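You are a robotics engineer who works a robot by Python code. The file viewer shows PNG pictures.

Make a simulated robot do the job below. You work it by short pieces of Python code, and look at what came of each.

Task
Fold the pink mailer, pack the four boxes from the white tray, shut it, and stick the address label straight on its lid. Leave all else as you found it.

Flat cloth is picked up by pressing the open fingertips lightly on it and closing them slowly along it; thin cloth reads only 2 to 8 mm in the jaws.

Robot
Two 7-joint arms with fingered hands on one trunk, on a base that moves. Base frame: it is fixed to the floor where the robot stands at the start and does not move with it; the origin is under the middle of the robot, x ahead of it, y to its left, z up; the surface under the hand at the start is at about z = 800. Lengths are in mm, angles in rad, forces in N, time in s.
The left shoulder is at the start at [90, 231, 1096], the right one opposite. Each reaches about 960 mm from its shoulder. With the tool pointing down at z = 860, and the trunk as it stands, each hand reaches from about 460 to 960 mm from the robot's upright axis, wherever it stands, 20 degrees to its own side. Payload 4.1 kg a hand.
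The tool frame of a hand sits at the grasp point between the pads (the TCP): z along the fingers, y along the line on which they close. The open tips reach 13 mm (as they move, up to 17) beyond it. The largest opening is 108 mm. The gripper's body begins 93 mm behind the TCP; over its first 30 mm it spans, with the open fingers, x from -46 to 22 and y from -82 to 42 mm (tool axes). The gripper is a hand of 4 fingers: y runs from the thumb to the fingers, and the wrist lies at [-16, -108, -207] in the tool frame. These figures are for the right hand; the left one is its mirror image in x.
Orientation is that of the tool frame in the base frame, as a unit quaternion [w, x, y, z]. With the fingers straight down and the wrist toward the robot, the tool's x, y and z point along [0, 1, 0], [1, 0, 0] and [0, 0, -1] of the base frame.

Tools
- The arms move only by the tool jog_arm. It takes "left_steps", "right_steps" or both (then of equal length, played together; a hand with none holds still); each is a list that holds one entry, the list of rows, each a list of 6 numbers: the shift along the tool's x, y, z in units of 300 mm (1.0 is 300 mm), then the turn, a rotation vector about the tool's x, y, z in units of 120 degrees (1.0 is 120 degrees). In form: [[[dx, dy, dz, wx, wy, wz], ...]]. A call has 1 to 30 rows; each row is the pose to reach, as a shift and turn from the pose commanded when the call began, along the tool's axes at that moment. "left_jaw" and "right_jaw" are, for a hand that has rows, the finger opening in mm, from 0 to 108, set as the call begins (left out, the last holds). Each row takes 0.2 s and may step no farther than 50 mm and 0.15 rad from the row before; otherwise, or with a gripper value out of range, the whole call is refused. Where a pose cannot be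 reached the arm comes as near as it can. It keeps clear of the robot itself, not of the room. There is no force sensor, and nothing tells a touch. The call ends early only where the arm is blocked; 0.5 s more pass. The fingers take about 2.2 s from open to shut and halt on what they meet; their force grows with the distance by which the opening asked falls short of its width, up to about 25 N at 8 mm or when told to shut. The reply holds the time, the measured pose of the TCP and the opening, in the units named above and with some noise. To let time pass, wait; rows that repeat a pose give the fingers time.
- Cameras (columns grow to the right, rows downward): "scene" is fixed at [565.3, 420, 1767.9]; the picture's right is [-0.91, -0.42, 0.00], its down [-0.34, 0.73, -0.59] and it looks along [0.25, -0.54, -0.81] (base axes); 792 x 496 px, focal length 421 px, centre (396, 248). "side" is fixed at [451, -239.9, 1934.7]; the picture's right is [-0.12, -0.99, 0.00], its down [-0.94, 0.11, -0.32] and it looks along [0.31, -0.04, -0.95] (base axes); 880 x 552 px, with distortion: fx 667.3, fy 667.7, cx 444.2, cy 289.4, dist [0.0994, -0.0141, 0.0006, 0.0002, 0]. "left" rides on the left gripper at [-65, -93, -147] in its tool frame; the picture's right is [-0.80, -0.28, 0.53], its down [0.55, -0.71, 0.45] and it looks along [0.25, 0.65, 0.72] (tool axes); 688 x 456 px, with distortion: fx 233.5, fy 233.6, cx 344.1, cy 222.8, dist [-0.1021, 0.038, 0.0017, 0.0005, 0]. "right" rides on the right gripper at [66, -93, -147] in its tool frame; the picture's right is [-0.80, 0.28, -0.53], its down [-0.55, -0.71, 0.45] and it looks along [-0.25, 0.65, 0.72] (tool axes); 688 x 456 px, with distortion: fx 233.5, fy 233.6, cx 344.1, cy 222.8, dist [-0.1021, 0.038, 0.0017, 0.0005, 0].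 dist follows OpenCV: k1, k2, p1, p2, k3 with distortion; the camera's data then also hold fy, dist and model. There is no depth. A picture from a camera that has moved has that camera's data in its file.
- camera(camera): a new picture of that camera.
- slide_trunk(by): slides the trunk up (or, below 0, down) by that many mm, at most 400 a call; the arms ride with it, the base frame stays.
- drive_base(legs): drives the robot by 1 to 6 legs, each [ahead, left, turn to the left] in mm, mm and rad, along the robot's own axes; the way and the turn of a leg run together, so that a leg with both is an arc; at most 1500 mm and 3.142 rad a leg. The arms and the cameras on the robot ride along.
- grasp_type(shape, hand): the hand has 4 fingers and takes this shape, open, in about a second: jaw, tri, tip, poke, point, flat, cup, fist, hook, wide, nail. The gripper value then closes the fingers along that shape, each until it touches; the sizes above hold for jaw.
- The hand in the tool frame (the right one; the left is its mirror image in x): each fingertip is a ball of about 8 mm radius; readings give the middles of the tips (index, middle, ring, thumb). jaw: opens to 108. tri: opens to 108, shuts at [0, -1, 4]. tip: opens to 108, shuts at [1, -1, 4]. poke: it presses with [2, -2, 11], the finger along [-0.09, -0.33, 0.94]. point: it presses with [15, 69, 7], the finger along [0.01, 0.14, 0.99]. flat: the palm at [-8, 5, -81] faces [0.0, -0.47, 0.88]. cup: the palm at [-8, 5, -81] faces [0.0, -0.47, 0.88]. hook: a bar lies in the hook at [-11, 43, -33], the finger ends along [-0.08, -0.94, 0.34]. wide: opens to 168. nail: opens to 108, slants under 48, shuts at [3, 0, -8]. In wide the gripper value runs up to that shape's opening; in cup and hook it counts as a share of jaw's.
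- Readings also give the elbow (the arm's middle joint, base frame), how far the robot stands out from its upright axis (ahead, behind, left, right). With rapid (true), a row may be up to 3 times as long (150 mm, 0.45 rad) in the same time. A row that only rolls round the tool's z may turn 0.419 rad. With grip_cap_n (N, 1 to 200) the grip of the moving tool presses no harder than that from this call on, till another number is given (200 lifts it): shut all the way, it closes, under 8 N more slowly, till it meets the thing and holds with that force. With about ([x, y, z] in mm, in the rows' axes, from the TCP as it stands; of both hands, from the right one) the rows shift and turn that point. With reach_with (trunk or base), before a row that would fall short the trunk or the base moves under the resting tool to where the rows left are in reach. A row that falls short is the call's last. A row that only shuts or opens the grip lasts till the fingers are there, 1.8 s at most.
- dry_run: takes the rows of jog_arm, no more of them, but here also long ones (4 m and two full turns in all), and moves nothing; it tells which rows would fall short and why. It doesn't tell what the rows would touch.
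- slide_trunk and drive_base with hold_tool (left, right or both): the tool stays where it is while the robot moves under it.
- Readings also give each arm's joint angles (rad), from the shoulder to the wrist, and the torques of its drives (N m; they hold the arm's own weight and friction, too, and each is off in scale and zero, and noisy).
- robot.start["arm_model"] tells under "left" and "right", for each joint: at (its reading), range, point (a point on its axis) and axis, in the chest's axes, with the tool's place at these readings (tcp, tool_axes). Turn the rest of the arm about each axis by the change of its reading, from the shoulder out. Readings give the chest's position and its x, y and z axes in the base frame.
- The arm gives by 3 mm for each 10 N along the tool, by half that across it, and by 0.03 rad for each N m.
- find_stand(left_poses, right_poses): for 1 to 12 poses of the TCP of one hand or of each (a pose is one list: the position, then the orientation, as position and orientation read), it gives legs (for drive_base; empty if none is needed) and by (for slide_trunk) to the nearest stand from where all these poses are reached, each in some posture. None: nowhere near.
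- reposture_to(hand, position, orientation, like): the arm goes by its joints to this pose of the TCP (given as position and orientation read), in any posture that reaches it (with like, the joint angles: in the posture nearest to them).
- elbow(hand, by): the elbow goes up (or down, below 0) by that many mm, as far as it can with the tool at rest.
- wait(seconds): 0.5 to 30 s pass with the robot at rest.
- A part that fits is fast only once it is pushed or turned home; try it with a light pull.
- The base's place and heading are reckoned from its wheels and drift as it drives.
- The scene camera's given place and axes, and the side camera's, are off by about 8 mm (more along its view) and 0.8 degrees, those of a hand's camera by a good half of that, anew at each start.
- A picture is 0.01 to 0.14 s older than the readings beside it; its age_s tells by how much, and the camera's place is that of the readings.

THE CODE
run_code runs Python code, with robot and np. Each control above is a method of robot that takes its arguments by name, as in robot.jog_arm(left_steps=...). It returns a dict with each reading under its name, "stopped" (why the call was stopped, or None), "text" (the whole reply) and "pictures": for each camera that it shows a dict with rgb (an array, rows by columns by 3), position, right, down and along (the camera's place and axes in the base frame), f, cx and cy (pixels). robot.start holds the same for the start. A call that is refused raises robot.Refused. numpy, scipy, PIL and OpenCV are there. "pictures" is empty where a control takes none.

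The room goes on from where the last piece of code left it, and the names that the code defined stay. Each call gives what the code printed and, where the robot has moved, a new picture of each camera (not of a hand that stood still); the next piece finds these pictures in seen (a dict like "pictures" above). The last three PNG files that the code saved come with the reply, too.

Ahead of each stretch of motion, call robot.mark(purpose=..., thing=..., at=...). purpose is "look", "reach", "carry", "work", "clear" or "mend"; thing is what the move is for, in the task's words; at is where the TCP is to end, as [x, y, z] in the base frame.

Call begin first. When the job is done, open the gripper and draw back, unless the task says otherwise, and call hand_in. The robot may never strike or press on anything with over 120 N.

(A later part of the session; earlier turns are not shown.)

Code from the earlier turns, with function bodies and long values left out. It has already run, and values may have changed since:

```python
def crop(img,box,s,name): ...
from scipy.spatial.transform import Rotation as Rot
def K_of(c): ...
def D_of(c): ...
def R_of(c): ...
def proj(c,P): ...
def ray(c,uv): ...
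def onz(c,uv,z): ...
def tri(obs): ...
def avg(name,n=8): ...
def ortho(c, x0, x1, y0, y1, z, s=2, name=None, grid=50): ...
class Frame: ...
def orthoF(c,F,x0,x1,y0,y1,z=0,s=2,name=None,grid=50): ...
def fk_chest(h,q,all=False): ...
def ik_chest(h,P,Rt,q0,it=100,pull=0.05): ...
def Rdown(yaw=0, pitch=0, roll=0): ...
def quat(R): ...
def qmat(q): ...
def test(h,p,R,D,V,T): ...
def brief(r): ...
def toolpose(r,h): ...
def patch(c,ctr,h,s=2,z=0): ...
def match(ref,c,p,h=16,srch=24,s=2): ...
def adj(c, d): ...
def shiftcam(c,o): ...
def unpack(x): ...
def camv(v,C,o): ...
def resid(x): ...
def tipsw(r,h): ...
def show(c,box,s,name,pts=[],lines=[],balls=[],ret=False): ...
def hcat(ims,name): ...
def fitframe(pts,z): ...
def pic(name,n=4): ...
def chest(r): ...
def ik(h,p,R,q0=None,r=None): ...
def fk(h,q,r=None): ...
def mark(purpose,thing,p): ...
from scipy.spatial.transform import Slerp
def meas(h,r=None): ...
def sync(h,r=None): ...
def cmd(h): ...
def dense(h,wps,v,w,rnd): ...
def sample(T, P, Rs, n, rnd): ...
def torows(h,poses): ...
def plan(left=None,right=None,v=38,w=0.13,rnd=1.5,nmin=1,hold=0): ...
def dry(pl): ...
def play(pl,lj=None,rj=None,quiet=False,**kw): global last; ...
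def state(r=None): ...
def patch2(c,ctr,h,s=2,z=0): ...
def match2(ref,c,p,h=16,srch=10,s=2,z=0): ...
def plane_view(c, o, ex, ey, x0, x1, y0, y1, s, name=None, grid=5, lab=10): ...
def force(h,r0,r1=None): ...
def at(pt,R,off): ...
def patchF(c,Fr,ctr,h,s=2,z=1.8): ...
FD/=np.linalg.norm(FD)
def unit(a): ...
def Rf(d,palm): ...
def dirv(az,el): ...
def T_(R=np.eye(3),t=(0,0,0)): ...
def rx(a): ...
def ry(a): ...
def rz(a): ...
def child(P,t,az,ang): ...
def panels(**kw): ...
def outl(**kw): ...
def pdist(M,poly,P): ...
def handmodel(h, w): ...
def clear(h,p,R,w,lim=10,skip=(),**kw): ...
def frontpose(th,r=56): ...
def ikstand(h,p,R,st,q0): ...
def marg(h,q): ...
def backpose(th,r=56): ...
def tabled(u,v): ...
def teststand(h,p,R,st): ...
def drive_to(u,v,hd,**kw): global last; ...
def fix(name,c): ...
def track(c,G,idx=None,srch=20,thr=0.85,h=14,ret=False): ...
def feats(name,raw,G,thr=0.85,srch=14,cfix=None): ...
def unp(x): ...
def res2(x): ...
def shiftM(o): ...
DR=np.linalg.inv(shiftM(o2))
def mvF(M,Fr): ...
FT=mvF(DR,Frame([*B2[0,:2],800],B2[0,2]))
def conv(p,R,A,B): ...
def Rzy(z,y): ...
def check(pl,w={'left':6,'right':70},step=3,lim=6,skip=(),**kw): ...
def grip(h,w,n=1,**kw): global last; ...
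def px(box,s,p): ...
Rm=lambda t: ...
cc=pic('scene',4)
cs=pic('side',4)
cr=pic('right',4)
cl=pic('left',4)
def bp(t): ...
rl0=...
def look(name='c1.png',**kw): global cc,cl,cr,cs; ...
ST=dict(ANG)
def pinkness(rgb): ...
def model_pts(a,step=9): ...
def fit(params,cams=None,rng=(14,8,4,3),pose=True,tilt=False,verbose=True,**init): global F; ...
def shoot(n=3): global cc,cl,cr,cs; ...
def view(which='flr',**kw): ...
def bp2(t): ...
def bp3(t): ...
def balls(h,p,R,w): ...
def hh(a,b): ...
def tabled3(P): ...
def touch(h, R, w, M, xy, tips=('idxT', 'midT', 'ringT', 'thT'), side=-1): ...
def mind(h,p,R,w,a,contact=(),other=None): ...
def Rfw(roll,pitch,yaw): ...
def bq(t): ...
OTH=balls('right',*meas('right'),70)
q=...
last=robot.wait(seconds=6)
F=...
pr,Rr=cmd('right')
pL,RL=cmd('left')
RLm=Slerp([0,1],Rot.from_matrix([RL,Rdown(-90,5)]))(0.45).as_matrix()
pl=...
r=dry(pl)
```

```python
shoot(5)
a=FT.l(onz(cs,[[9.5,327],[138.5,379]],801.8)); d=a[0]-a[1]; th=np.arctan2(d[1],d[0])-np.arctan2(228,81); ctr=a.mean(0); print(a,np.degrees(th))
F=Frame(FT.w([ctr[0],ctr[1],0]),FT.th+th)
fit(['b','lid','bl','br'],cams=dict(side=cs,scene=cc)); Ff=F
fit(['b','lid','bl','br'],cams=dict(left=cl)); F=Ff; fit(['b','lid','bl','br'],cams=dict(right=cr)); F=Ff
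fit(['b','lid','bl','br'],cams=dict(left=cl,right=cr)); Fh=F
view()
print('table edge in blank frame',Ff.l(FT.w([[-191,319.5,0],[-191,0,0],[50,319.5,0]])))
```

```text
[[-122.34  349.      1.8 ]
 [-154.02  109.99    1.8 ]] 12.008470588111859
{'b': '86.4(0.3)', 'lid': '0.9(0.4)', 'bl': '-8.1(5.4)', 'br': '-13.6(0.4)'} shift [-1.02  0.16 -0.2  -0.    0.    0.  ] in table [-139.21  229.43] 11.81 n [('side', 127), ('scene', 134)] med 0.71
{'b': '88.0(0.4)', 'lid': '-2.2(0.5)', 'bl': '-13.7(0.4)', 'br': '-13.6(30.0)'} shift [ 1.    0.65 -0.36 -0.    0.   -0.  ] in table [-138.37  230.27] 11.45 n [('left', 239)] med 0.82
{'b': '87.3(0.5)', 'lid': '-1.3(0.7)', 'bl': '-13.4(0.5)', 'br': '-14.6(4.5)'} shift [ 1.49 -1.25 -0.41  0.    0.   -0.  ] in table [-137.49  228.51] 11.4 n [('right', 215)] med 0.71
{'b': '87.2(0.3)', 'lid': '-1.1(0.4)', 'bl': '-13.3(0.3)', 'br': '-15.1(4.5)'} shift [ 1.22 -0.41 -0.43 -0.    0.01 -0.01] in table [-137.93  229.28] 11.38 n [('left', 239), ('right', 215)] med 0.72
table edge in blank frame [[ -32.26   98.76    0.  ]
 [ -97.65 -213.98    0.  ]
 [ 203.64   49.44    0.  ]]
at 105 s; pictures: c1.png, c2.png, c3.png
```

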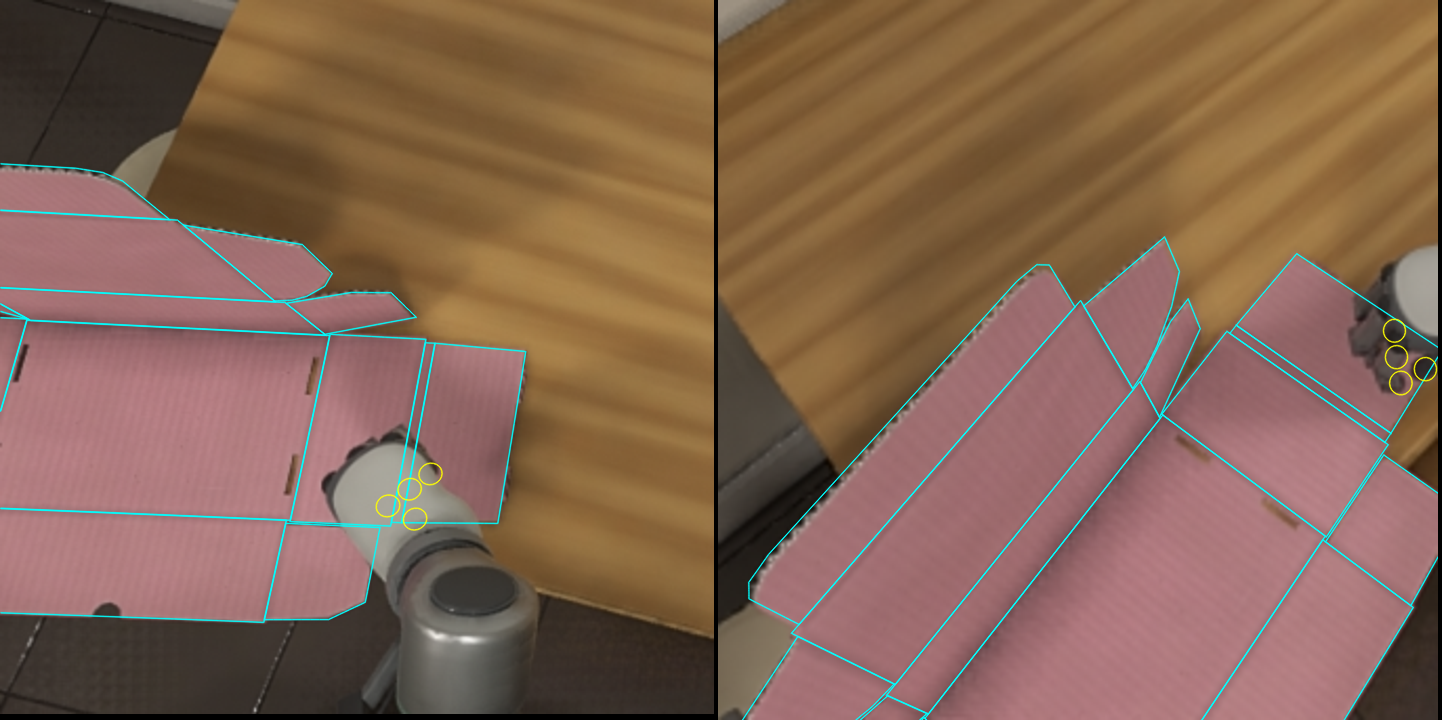

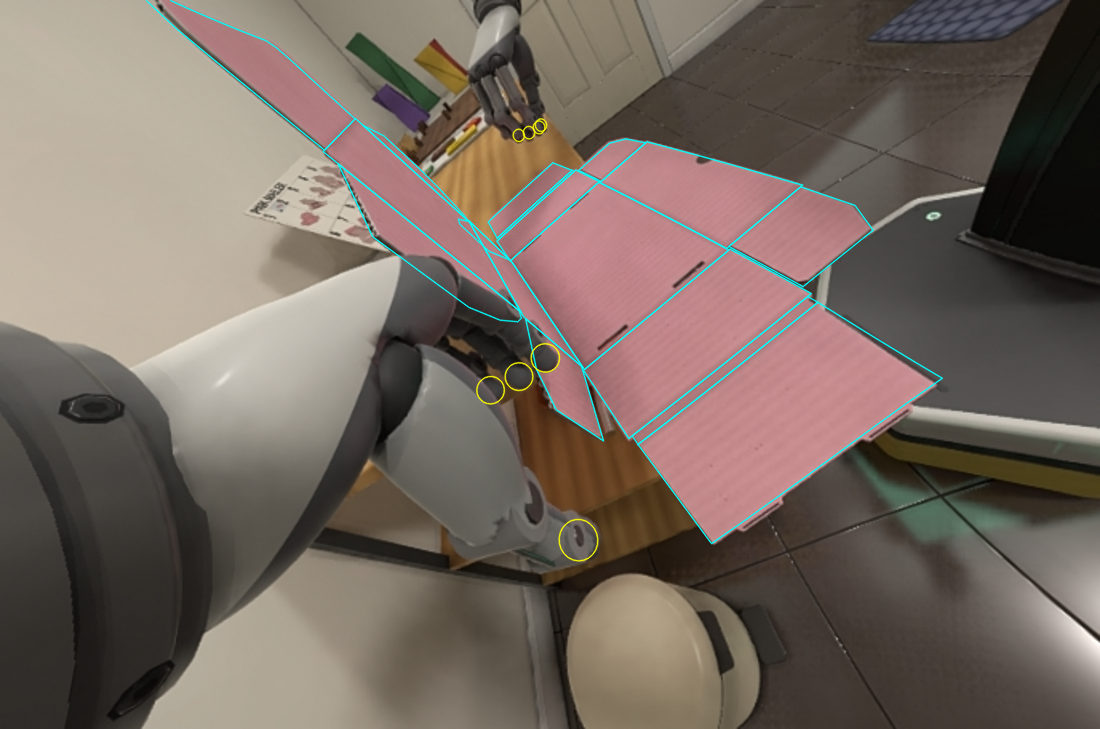

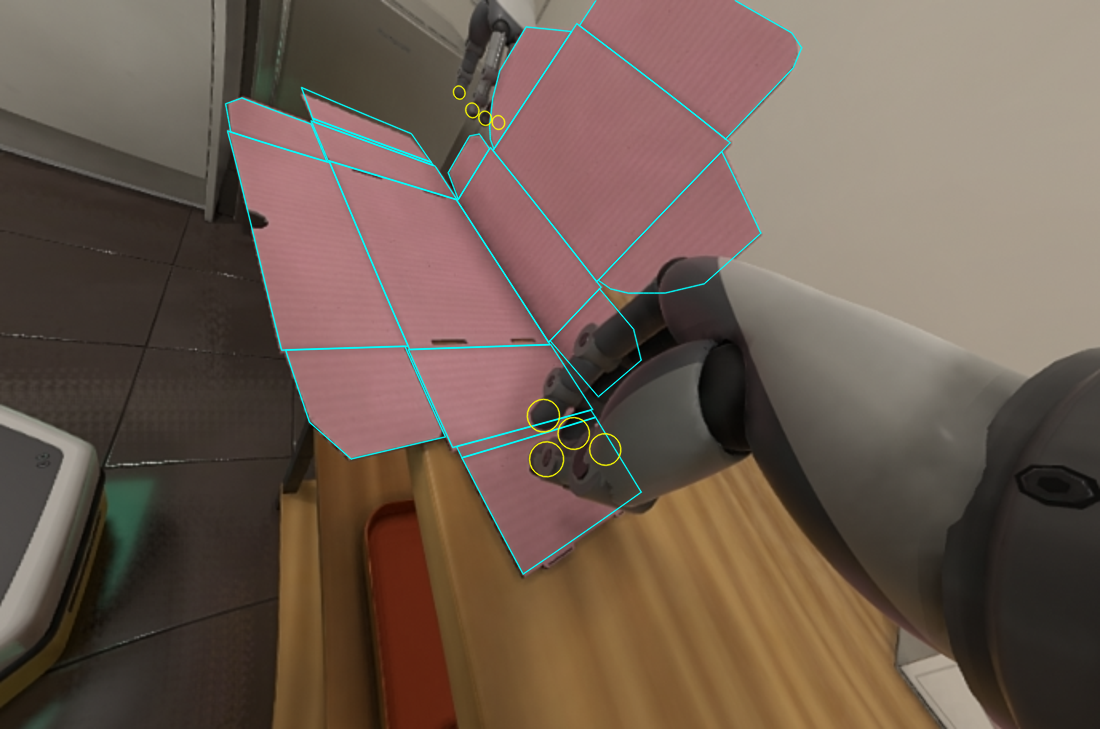

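```python
def redrift(Ff,Fh):
    global DR,FT
    M=T_(Fh.R,Fh.o)@np.linalg.inv(T_(Ff.R,Ff.o)); DR=M@DR; FT=mvF(M,FT)
redrift(Ff,Fh); F=Fh; ST.update(br=-13,bl=-13,lid=0,b=87)
print(meas('left')[0],meas('right')[0],mind('left',*meas('left'),80,ST),'robot',F.l([*last['robot x, y, heading'][:2],800]))
H3=np.array([21,20,14.]); RH3=Rdown(-88,1,-2); OTH=balls('left',H3,RH3,80)
print(RH3[:,2],clear('left',H3,RH3,80,lim=15,skip=['base'],**dict(ST,f=147)),ik('left',H3,RH3))
def Rfr(roll,pitch,yaw): return ry(-roll)@Rdown(90-yaw,pitch)
FW=[(-10,100,20,0),(15,92,20,0),(45,76,20,0),(70,60,18,5),(90,48,15,10),(115,34,12,20),(135,24,10,25),(150,18,10,28)]
def fq(t):
    ro,pi,ya=[np.interp(t,[f[0] for f in FW],[f[i] for f in FW]) for i in(1,2,3)]
    R=Rfr(ro,pi,ya); return touch('right',R,4,panels(**dict(ST,f=t))['f'][0],(np.interp(t,[0,70,135],[64,68,60]),76)),R
q=np.array(last['right_joint angles'])
for t,ro,pi,ya in FW:
    p,R=fq(t); q,e,er=ik('right',p,R,q)
    print(t,p,q,round(e),mind('right',p,R,4,dict(ST,f=t),['f'],OTH),p+R@[-16,-108,-207])
```

```text
[ 93.85 226.04  91.  ] [ -72.64 -234.97   74.5 ] (-0.6, 'idx1-dl') robot [-537.34   80.75    0.  ]
[-0.03 -0.02 -1.  ] ['idx2-f 15i', 'ring1-b 14i', 'wrist-lid -11i', 'wrist-tuck -7i', 'wrist-dl -16i', 'thT-table 1'] (array([ 0.92,  0.7 , -1.02,  1.96,  1.26, -1.04, -0.1 ]), np.float64(0.0005663029914546026), np.float64(1.1734822799725044e-06))
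-10 [-129.25  -85.4   -45.96] [-0.3   0.49 -0.45  1.75 -0.82  0.81 -0.67] 0 (5.2, 'ring2-f') [-287.21 -257.68  -57.57]
15 [-136.63  -85.39  -18.76] [-0.28  0.66 -0.55  1.93 -0.77  0.6  -0.5 ] 0 (10.3, 'ring2-f') [-294.67 -257.67   -8.27]
45 [-133.06  -85.34   13.88] [-0.15  0.88 -0.65  2.1  -0.9   0.36  0.04] 0 (14.3, 'ring2-f') [-282.08 -257.62   67.52]
70 [-119.59  -82.96   35.93] [ 0.07  1.05 -0.79  2.17 -1.05  0.19  0.66] 0 (16.0, 'ring2-f') [-260.48 -250.4   118.9 ]
90 [-102.65  -80.62   44.34] [ 0.47  1.22 -1.17  2.21 -1.11 -0.06  1.14] 0 (16.5, 'ring2-f') [-238.27 -238.9   150.76]
115 [-79.4  -76.23  46.94] [ 0.82  1.24 -1.54  2.26 -0.7  -0.3   1.15] 0 (17.4, 'ring2-f') [-209.76 -221.41  176.15]
135 [-58.03 -74.78  44.37] [ 0.97  1.21 -1.64  2.27 -0.31 -0.36  1.05] 0 (18.9, 'ring2-f') [-175.01 -210.51  194.91]
150 [-37.59 -73.67  41.18] [ 1.01  1.18 -1.61  2.25 -0.05 -0.37  0.95] 0 (22.0, 'mid2-idx1') [-144.89 -206.82  200.94]
at 105 s; pictures: none, as the robot has not moved
```

```python
_hm=handmodel
def handmodel(h,w):
    P,r_,n=_hm(h,w); r_=r_.copy(); i=n.index('wrist'); r_[i]=45
    return np.r_[P,[P[i]-30*FD]],np.r_[r_,43],n+['wrist']
def armballs(h,q):
    p,R,P=fk(h,q); cp,cR=chest(last); A=(fk_chest(h,q,True)[3]@cR.T)@F.R
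    w=P[5]; f=P[4]+A[4]*((w-P[4])@A[4]); pts=[w+(f-w)*t for t in(0.6,1.0,1.2)]+[f+(P[4]-f)*t for t in np.linspace(0.15,1,8)]
    return np.array(pts),np.array([48]*3+[40]*8,float),['j6']*3+['fore']*8
def armclear(h,q,a):
    P,r_,n=armballs(h,q); best=(99,'')
    for k,(M,poly) in panels(**a).items():
        d=pdist(M,poly,P)[0]-r_; i=d.argmin(); best=min(best,(round(float(d[i])),n[i]+'-'+k))
    d=tabled3(P)-r_; return min(best,(round(float(d.min())),'arm-table'))
def check(pl,w,a=None,step=2,contact=(),only=12):
    a=a or ST; n=len(next(iter(pl.values()))); q={h:np.array(last[h+'_joint angles']) for h in('left','right')}
    for i in list(range(0,n-1,step))+[n-1]:
        ps={h:(pl[h][i] if h in pl else cmd(h)) for h in('left','right')}; ai=a(i/(n-1)) if callable(a) else a
        for h in pl:
            o='left' if h=='right' else 'right'; q[h],e,er=ik(h,*ps[h],q[h])
            m=min(mind(h,*ps[h],w[h],ai,contact,balls(o,*ps[o],w[o])),armclear(h,q[h],ai))
            if m[0]<only or e>2: print(h[0],i,ps[h][0].round(0),m,'IK!' if e>2 else '')
H3=np.array([19,22,0.]); RH3=Rdown(-82,1,-3)
pL,RL=cmd('left'); p0,R0=fq(-12)
pl=plan(left=[(pL+[-8,22,0],RL,20),([15,225,85],RH3),(H3+[0,15,60],RH3),(H3+[0,0,22],RH3,20),(H3+[0,0,4.5],RH3,6)],
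        right=[([-150,-245,55],Rfr(35,18,20)),([-200,-200,-25],Rfr(80,20,5)),(p0+[-25,-30,-18],R0),(p0,R0,15)],rnd=1.5)
dry(pl); check(pl,{'left':80,'right':4})
pl2=dict(right=pl['right'][1::2]+[fq(t) for t in range(0,151,10)]); dry(pl2)
```

```text
rows 20 every row is in reach
left fingertips at the last pose, as now bent (base frame): [[802.0, 338.0, 801.0], [821.0, 337.0, 800.0], [839.0, 337.0, 804.0], [818.0, 434.0, 800.0]]
right fingertips at the last pose, as now bent (base frame): [[653.0, 314.0, 743.0], [650.0, 314.0, 762.0], [643.0, 314.0, 779.0], [655.0, 293.0, 752.0]]
l 0 [ 92. 231.  91.] (1.4, 'mid1-dl') 
l 2 [ 71. 243.  90.] (4.2, 'mid1-dl') 
l 4 [ 26. 228.  86.] (11.0, 'ring1-dl') 
l 8 [ 17. 129.  72.] (11.7, 'palm-dl') 
l 10 [18. 75. 65.] (10.2, 'palm-lid') 
l 12 [19. 34. 52.] (8.7, 'palm-lid') 
l 14 [19. 24. 26.] (7.3, 'palm-lid') 
l 16 [19. 22. 14.] (-2.9, 'thT-base') 
l 18 [19. 22.  6.] (-11.2, 'thT-base') 
l 19 [19. 22.  4.] (-11.4, 'thT-base') 
rows 26 every row is in reach
right fingertips at the last pose, as now bent (base frame): [[741.0, 314.0, 839.0], [756.0, 303.0, 844.0], [768.0, 292.0, 853.0], [736.0, 293.0, 835.0]]
at 105 s; pictures: scene, side
```

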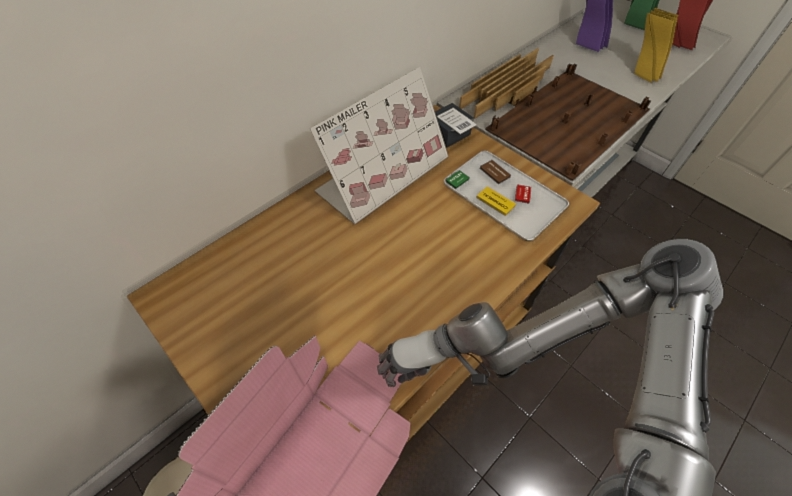

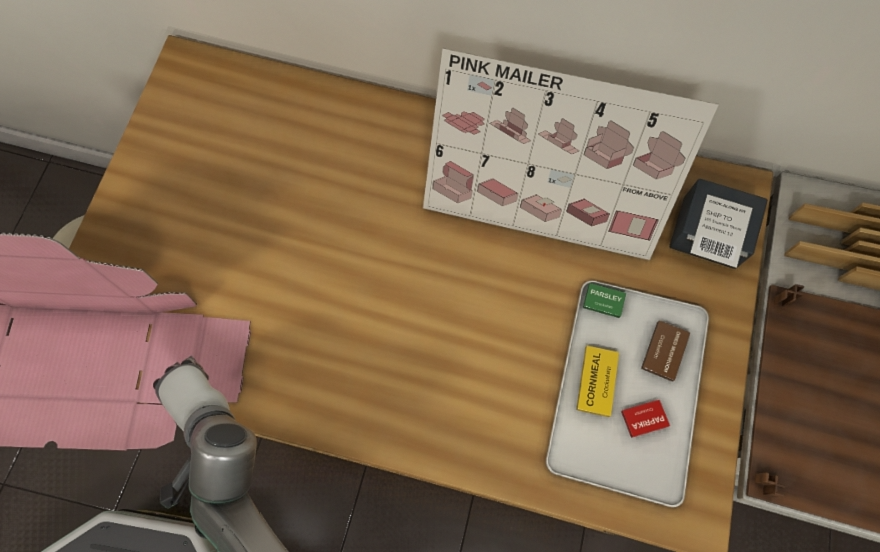

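```python
pl=plan(left=[(pL+[0,45,0],RL,20),([0,255,85],RH3),(H3+[-14,35,60],RH3),(H3+[0,0,24],RH3,20),(H3+[0,0,4.5],RH3,6)],
        right=[([-150,-245,55],Rfr(35,18,20)),([-200,-200,-25],Rfr(80,20,5)),(p0+[-25,-30,-18],R0),(p0,R0,15)],rnd=1.5)
r=dry(pl); check(pl,{'left':80,'right':4},step=1)
if 'short' not in r['text']:
    rl0=last; mark('reach','pink mailer, front wall',p0); play(pl); print(force('left',rl0)); print(F.l(tipsw(last,'left')))
    shoot(); fit(['b','lid','f']); view('lr')
```

```text
rows 20 every row is in reach
left fingertips at the last pose, as now bent (base frame): [[802.0, 338.0, 801.0], [821.0, 337.0, 800.0], [839.0, 337.0, 804.0], [818.0, 434.0, 800.0]]
right fingertips at the last pose, as now bent (base frame): [[653.0, 314.0, 743.0], [650.0, 314.0, 762.0], [643.0, 314.0, 779.0], [655.0, 293.0, 752.0]]
l 0 [ 94. 232.  91.] (3.2, 'mid1-dl') 
l 1 [ 94. 247.  91.] (10.2, 'mid1-dl') 
l 14 [17. 28. 30.] (9.8, 'palm-lid') 
l 15 [19. 22. 21.] (4.2, 'thT-base') 
l 16 [19. 22. 16.] (-1.1, 'thT-base') 
l 17 [19. 22. 11.] (-6.2, 'thT-base') 
l 18 [19. 22.  6.] (-10.9, 'thT-base') 
l 19 [19. 22.  4.] (-11.4, 'thT-base') 
left at [19.61 20.04 16.2 ] off [ 0.61 -1.96 11.7 ] rot [-0.03 -0.96 -0.03] w 78.3 
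   q [ 0.64  0.43 -0.64  1.98  1.01 -1.44 -0.15] tq [ 7.46  5.03 -0.1   0.35 -0.27 -1.27 -0.03] 
   tips [[-9.8, 47.1, 3.7], [10.3, 47.2, 3.8], [28.0, 47.7, 0.3], [5.9, -48.4, 2.1]]
right at [-128.52  -84.97  -47.4 ] off [-0.01  0.42  0.69] rot [-0.14 -0.1   0.02] w 4.8 
   q [-0.27  0.56 -0.54  1.77 -0.7   0.73 -0.75] tq [1.83 5.17 3.97 9.31 0.19 0.72 0.04] 
   tips [[9.4, 9.1, 3.7], [-9.4, 9.7, 3.5], [-27.8, 9.5, 0.2], [0.3, -10.7, 3.5]]
[  3.   -6.5 -25.9]
[[ 16.3  -28.04  13.81]
 [ 36.21 -25.38  13.  ]
 [ 53.91 -23.35  15.87]
 [ 18.68  68.72  12.9 ]]
{'b': '86.7(0.2)', 'lid': '0.4(0.3)', 'f': '1.6(0.3)'} shift [ 0.26 -0.21  0.04 -0.    0.   -0.  ] in table [-138.92  229.28] 11.85 n [('side', 141), ('scene', 146), ('left', 127), ('right', 17)] med 0.69
at 111 s; pictures: scene, right, left, side, c2.png, c3.png
```

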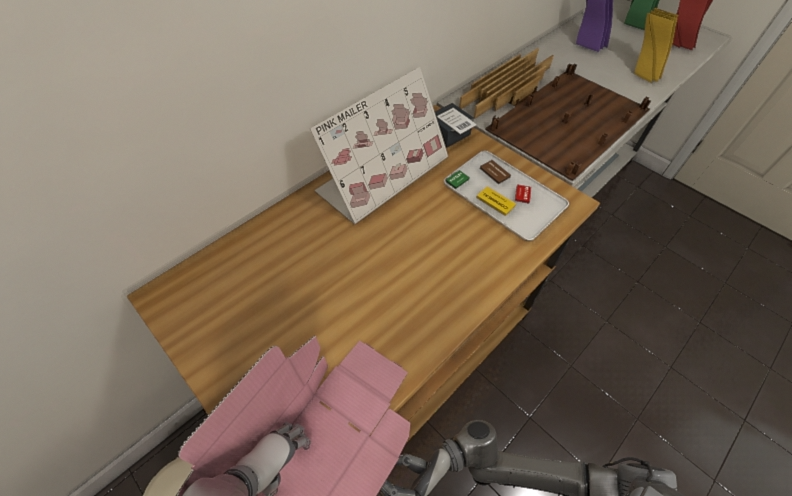

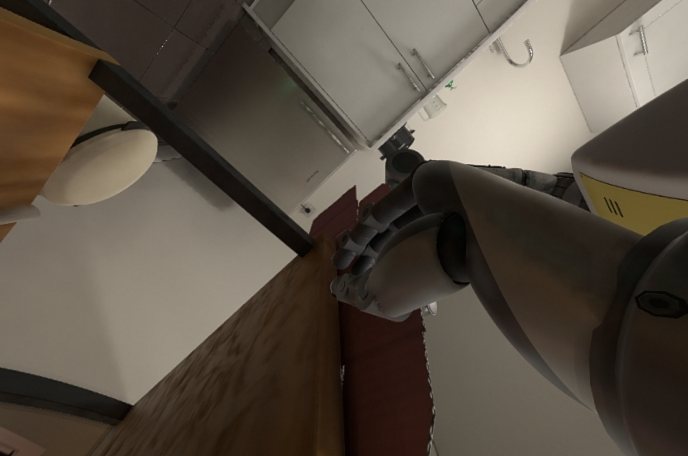

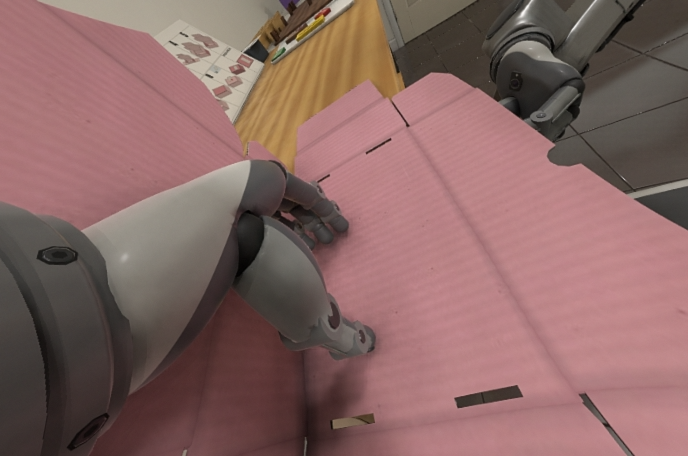

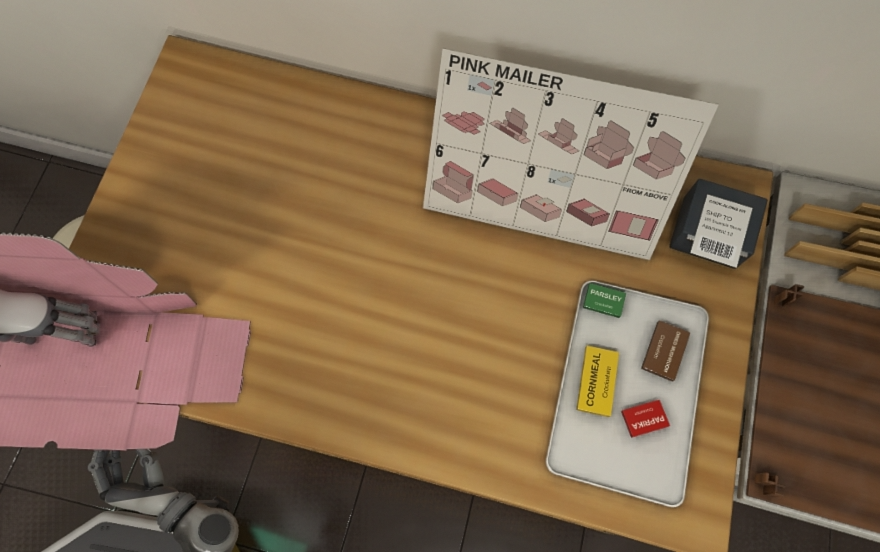

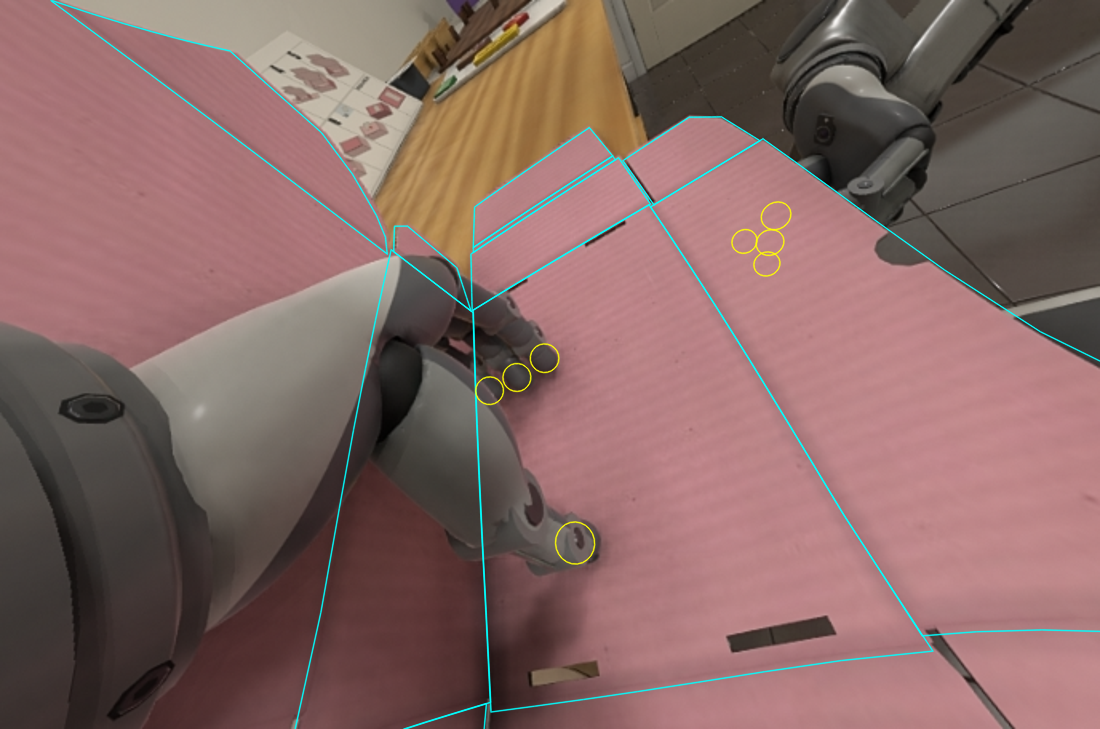

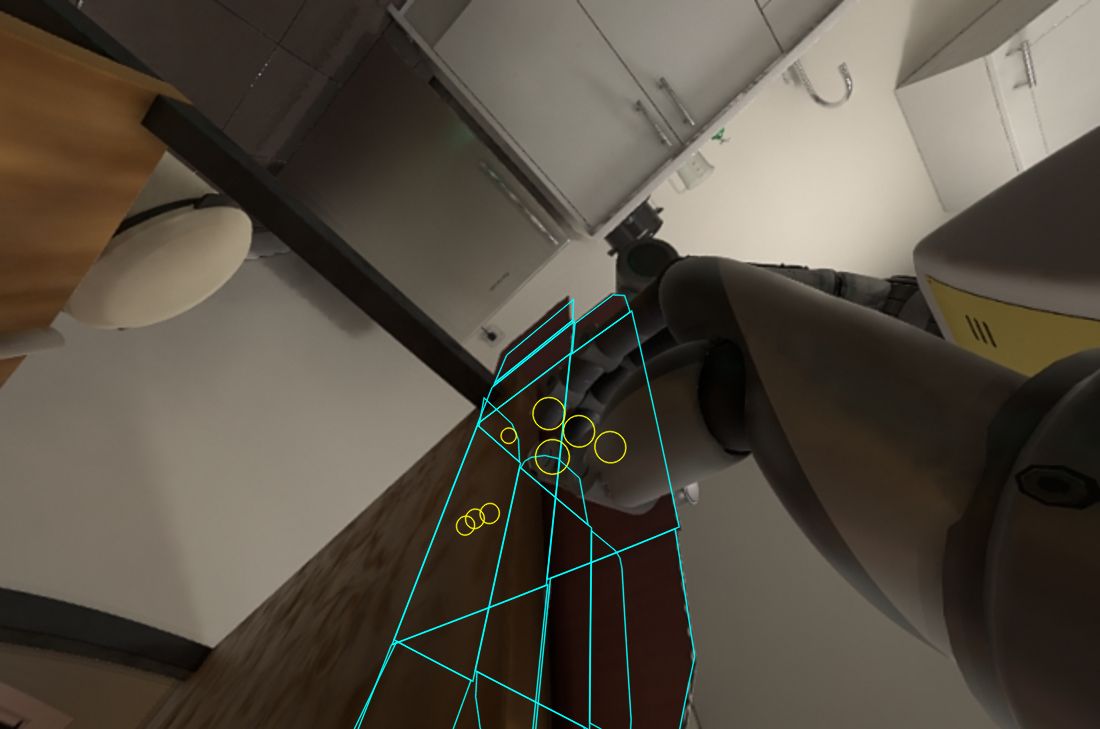

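```python
rr0=last; mark('work','pink mailer, front wall',fq(100)[0])
pl=plan(right=[(*fq(t),8) for t in range(0,101,10)],rnd=1.5)
r=dry(pl)
if 'short' not in r['text']:
    play(pl); print(force('right',rr0),force('left',rl0))
    shoot(); fit(['f','b'],f=98); view('fl')
```

```text
rows 17 every row is in reach
right fingertips at the last pose, as now bent (base frame): [[684.0, 317.0, 841.0], [697.0, 310.0, 854.0], [706.0, 304.0, 868.0], [685.0, 295.0, 840.0]]
left at [20.92 19.98 15.3 ] off [ 2.17 -2.22 10.8 ] rot [ 0.45 -1.    0.42] w 82.8 
   q [ 0.65  0.43 -0.64  1.98  1.   -1.44 -0.14] tq [ 6.72  3.89 -1.31  0.69  0.71 -1.6  -0.02] 
   tips [[-9.8, 47.1, 3.7], [8.8, 48.6, 3.1], [28.0, 47.7, 0.3], [3.7, -47.2, 2.7]]
right at [-94.22 -78.8   48.3 ] off [-0.7  -0.04  2.05] rot [-0.11 -0.2  -0.29] w 5.0 
   q [ 0.47  1.2  -1.22  2.33 -0.38 -0.24  0.48] tq [10.95 10.54  7.67  5.97 -0.44 -0.16  0.09] 
   tips [[9.4, 9.1, 3.7], [-9.4, 9.7, 3.5], [-27.9, 11.6, 1.2], [0.3, -10.7, 3.5]]
[ 5.72 -4.94  5.91] [ -0.65  -6.52 -26.88]
{'f': '97.9(0.2)', 'b': '85.8(0.1)'} shift [ 2.18 -2.04  0.99 -0.    0.   -0.  ] in table [-136.36  227.74] 12.83 n [('side', 141), ('scene', 155), ('left', 107), ('right', 87)] med 0.7
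at 114 s; pictures: scene, right, left, side, c1.png, c2.png
```

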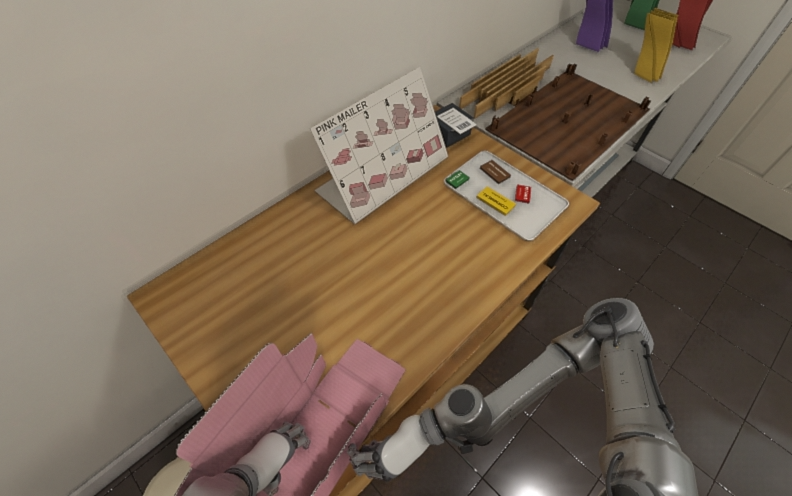

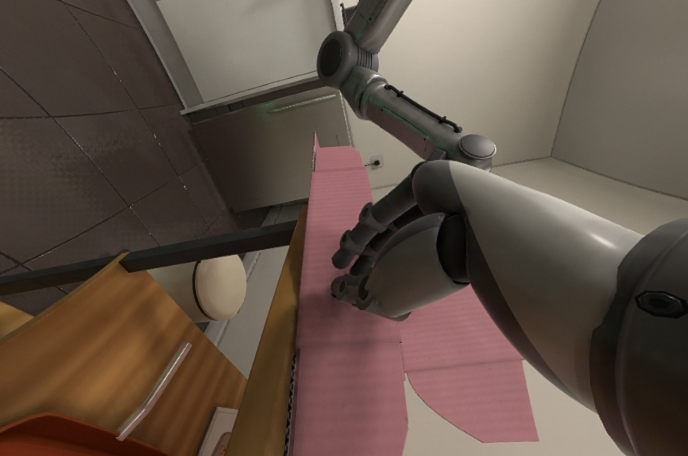

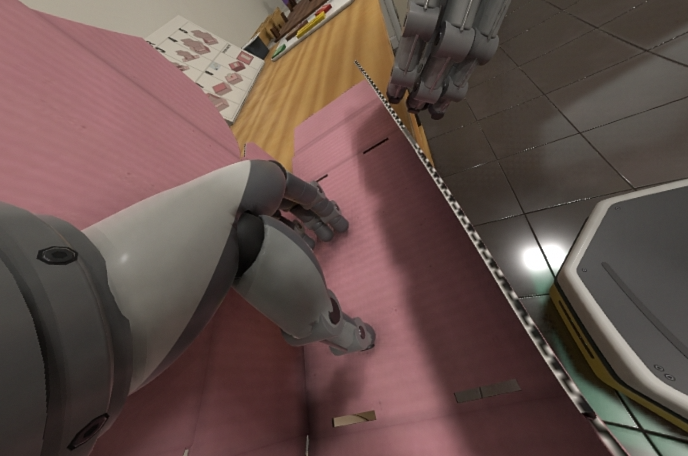

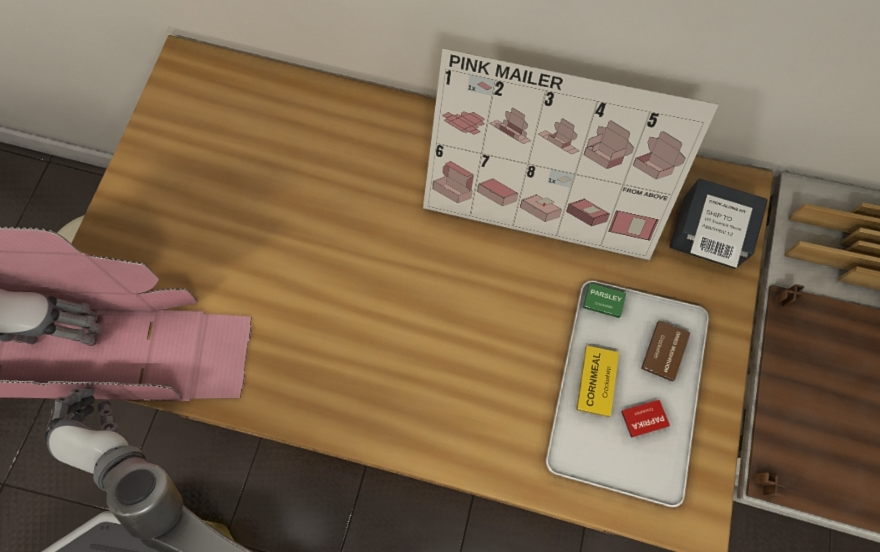

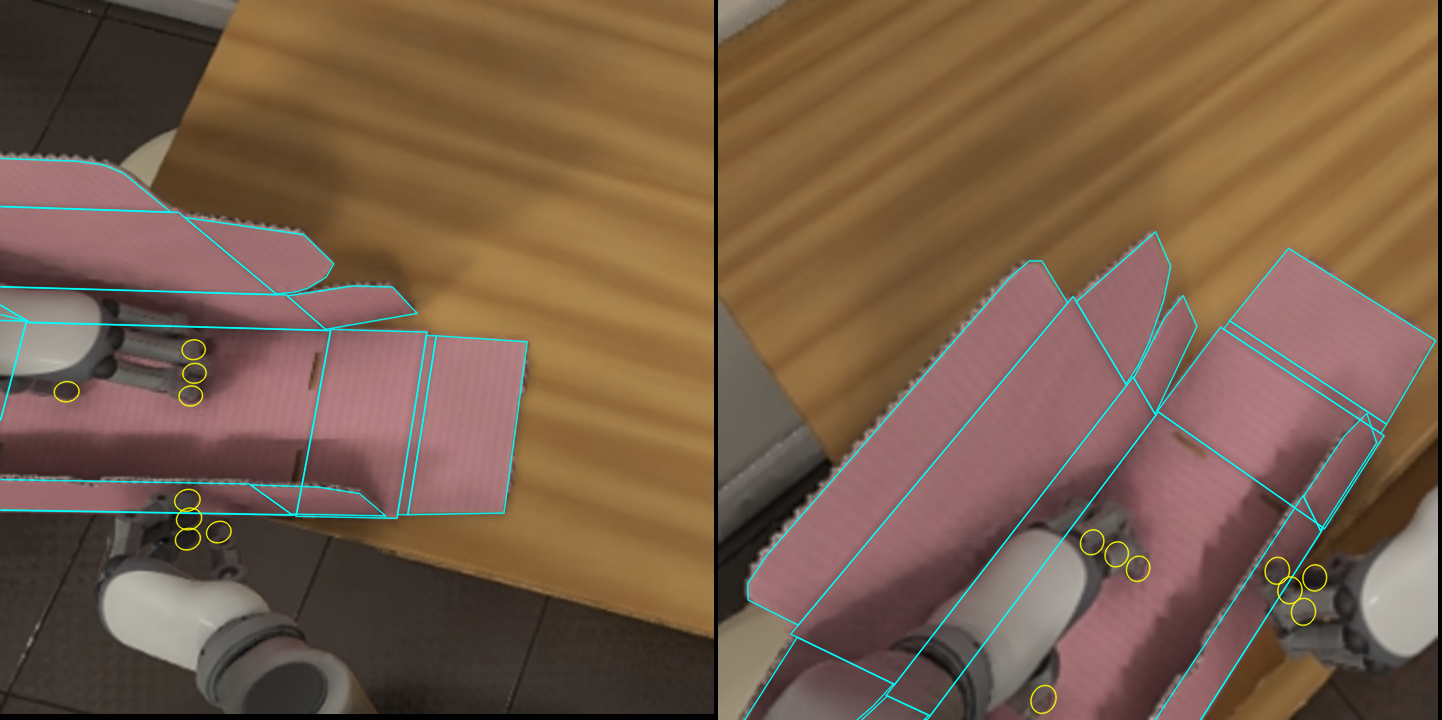

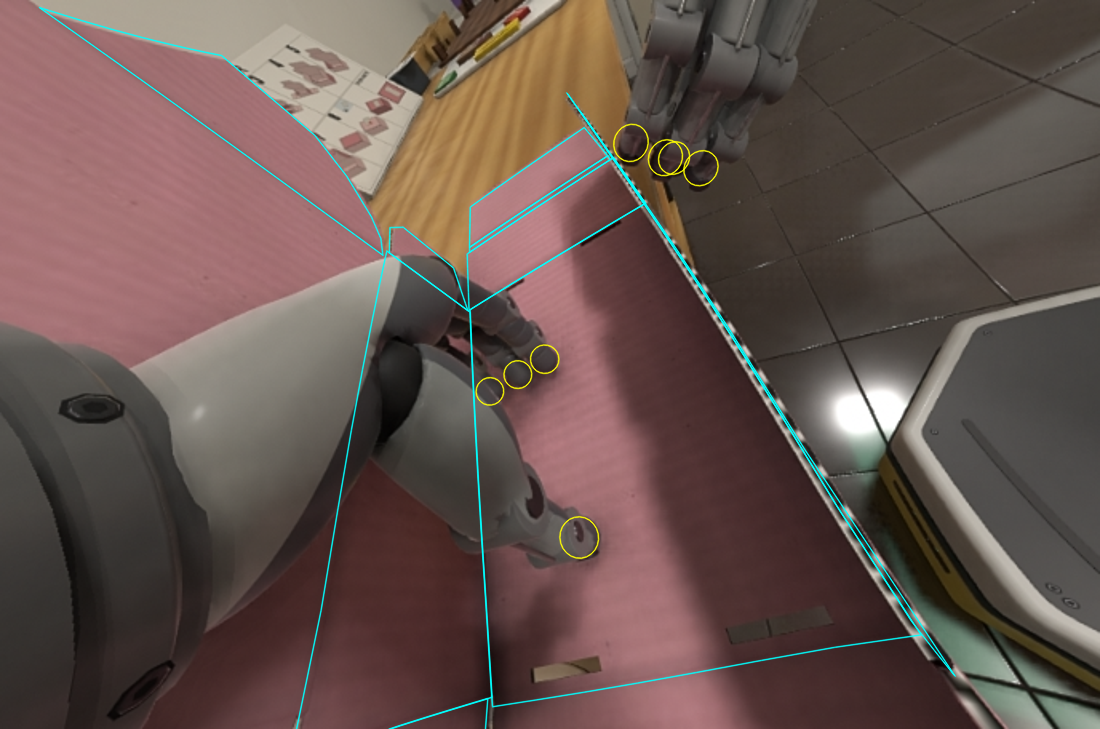

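```python
FW=FW[:-1]+[(150,14,10,28),(160,10,10,28)]
OTH=balls('left',*meas('left'),80)
for t in(120,140,156): print(t,fq(t)[0],mind('right',*fq(t),4,dict(ST,f=min(t,147)),['f'],OTH),clear('left',*meas('left'),80,lim=12,skip=['base'],**dict(ST,f=min(t,150))))
mark('work','pink mailer, front wall',fq(156)[0])
pl=plan(right=[(*fq(t),8) for t in (110,120,130,140,148,156)],rnd=1.5)
r=dry(pl)
if 'short' not in r['text']:
    play(pl); print(force('right',rr0),force('left',rl0))
    shoot(); fit(['f','fl','fr'],f=146,fl=-12,fr=-12); view('fl')
```

```text
120 [-74.33 -75.8   46.68] (17.7, 'ring2-f') ['palm-lid 11i', 'thT-table 3']
140 [-52.49 -74.52  43.08] (19.4, 'ring2-f') ['palm-lid 11i', 'thT-table 3']
156 [-33.98 -73.72  36.73] (10.9, 'mid2-f') ['th2-f 11i', 'palm-lid 11i', 'thT-table 3']
rows 10 every row is in reach
right fingertips at the last pose, as now bent (base frame): [[748.0, 310.0, 835.0], [763.0, 299.0, 838.0], [776.0, 290.0, 844.0], [742.0, 289.0, 831.0]]
left at [17.76 21.29 14.6 ] off [ 0.77 -2.65 10.1 ] rot [ 0.53 -1.   -0.16] w 78.0 
   q [ 0.65  0.43 -0.64  1.98  1.01 -1.44 -0.16] tq [ 6.93  3.63 -1.24  2.39  1.72 -1.86  0.4 ] 
   tips [[-8.4, 46.2, 3.7], [10.9, 47.8, 3.5], [28.0, 47.7, 0.3], [5.2, -48.0, 2.1]]
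right at [-36.36 -72.55  43.2 ] off [-2.38  1.17  6.47] rot [ 0.01 -0.93 -0.13] w 4.3 
   q [ 1.03  1.17 -1.55  2.28  0.34 -0.39  0.68] tq [13.3   7.61  6.94 -2.38 -0.37 -1.46 -0.2 ] 
   tips [[9.4, 9.1, 3.7], [-10.0, 8.3, 2.9], [-27.4, 6.0, -1.9], [0.3, -10.7, 3.5]]
[25.79  2.8  -6.2 ] [ -6.64  -4.3  -22.36]
{'f': '140.5(0.3)', 'fl': '-24.6(0.5)', 'fr': '-21.8(0.4)'} shift [ 8.73  0.23  3.95 -0.    0.02 -0.  ] in table [-127.9  229.9] 16.78 n [('side', 124), ('scene', 125), ('left', 71), ('right', 151)] med 0.71
at 117 s; pictures: scene, right, left, side, c1.png, c2.png
```

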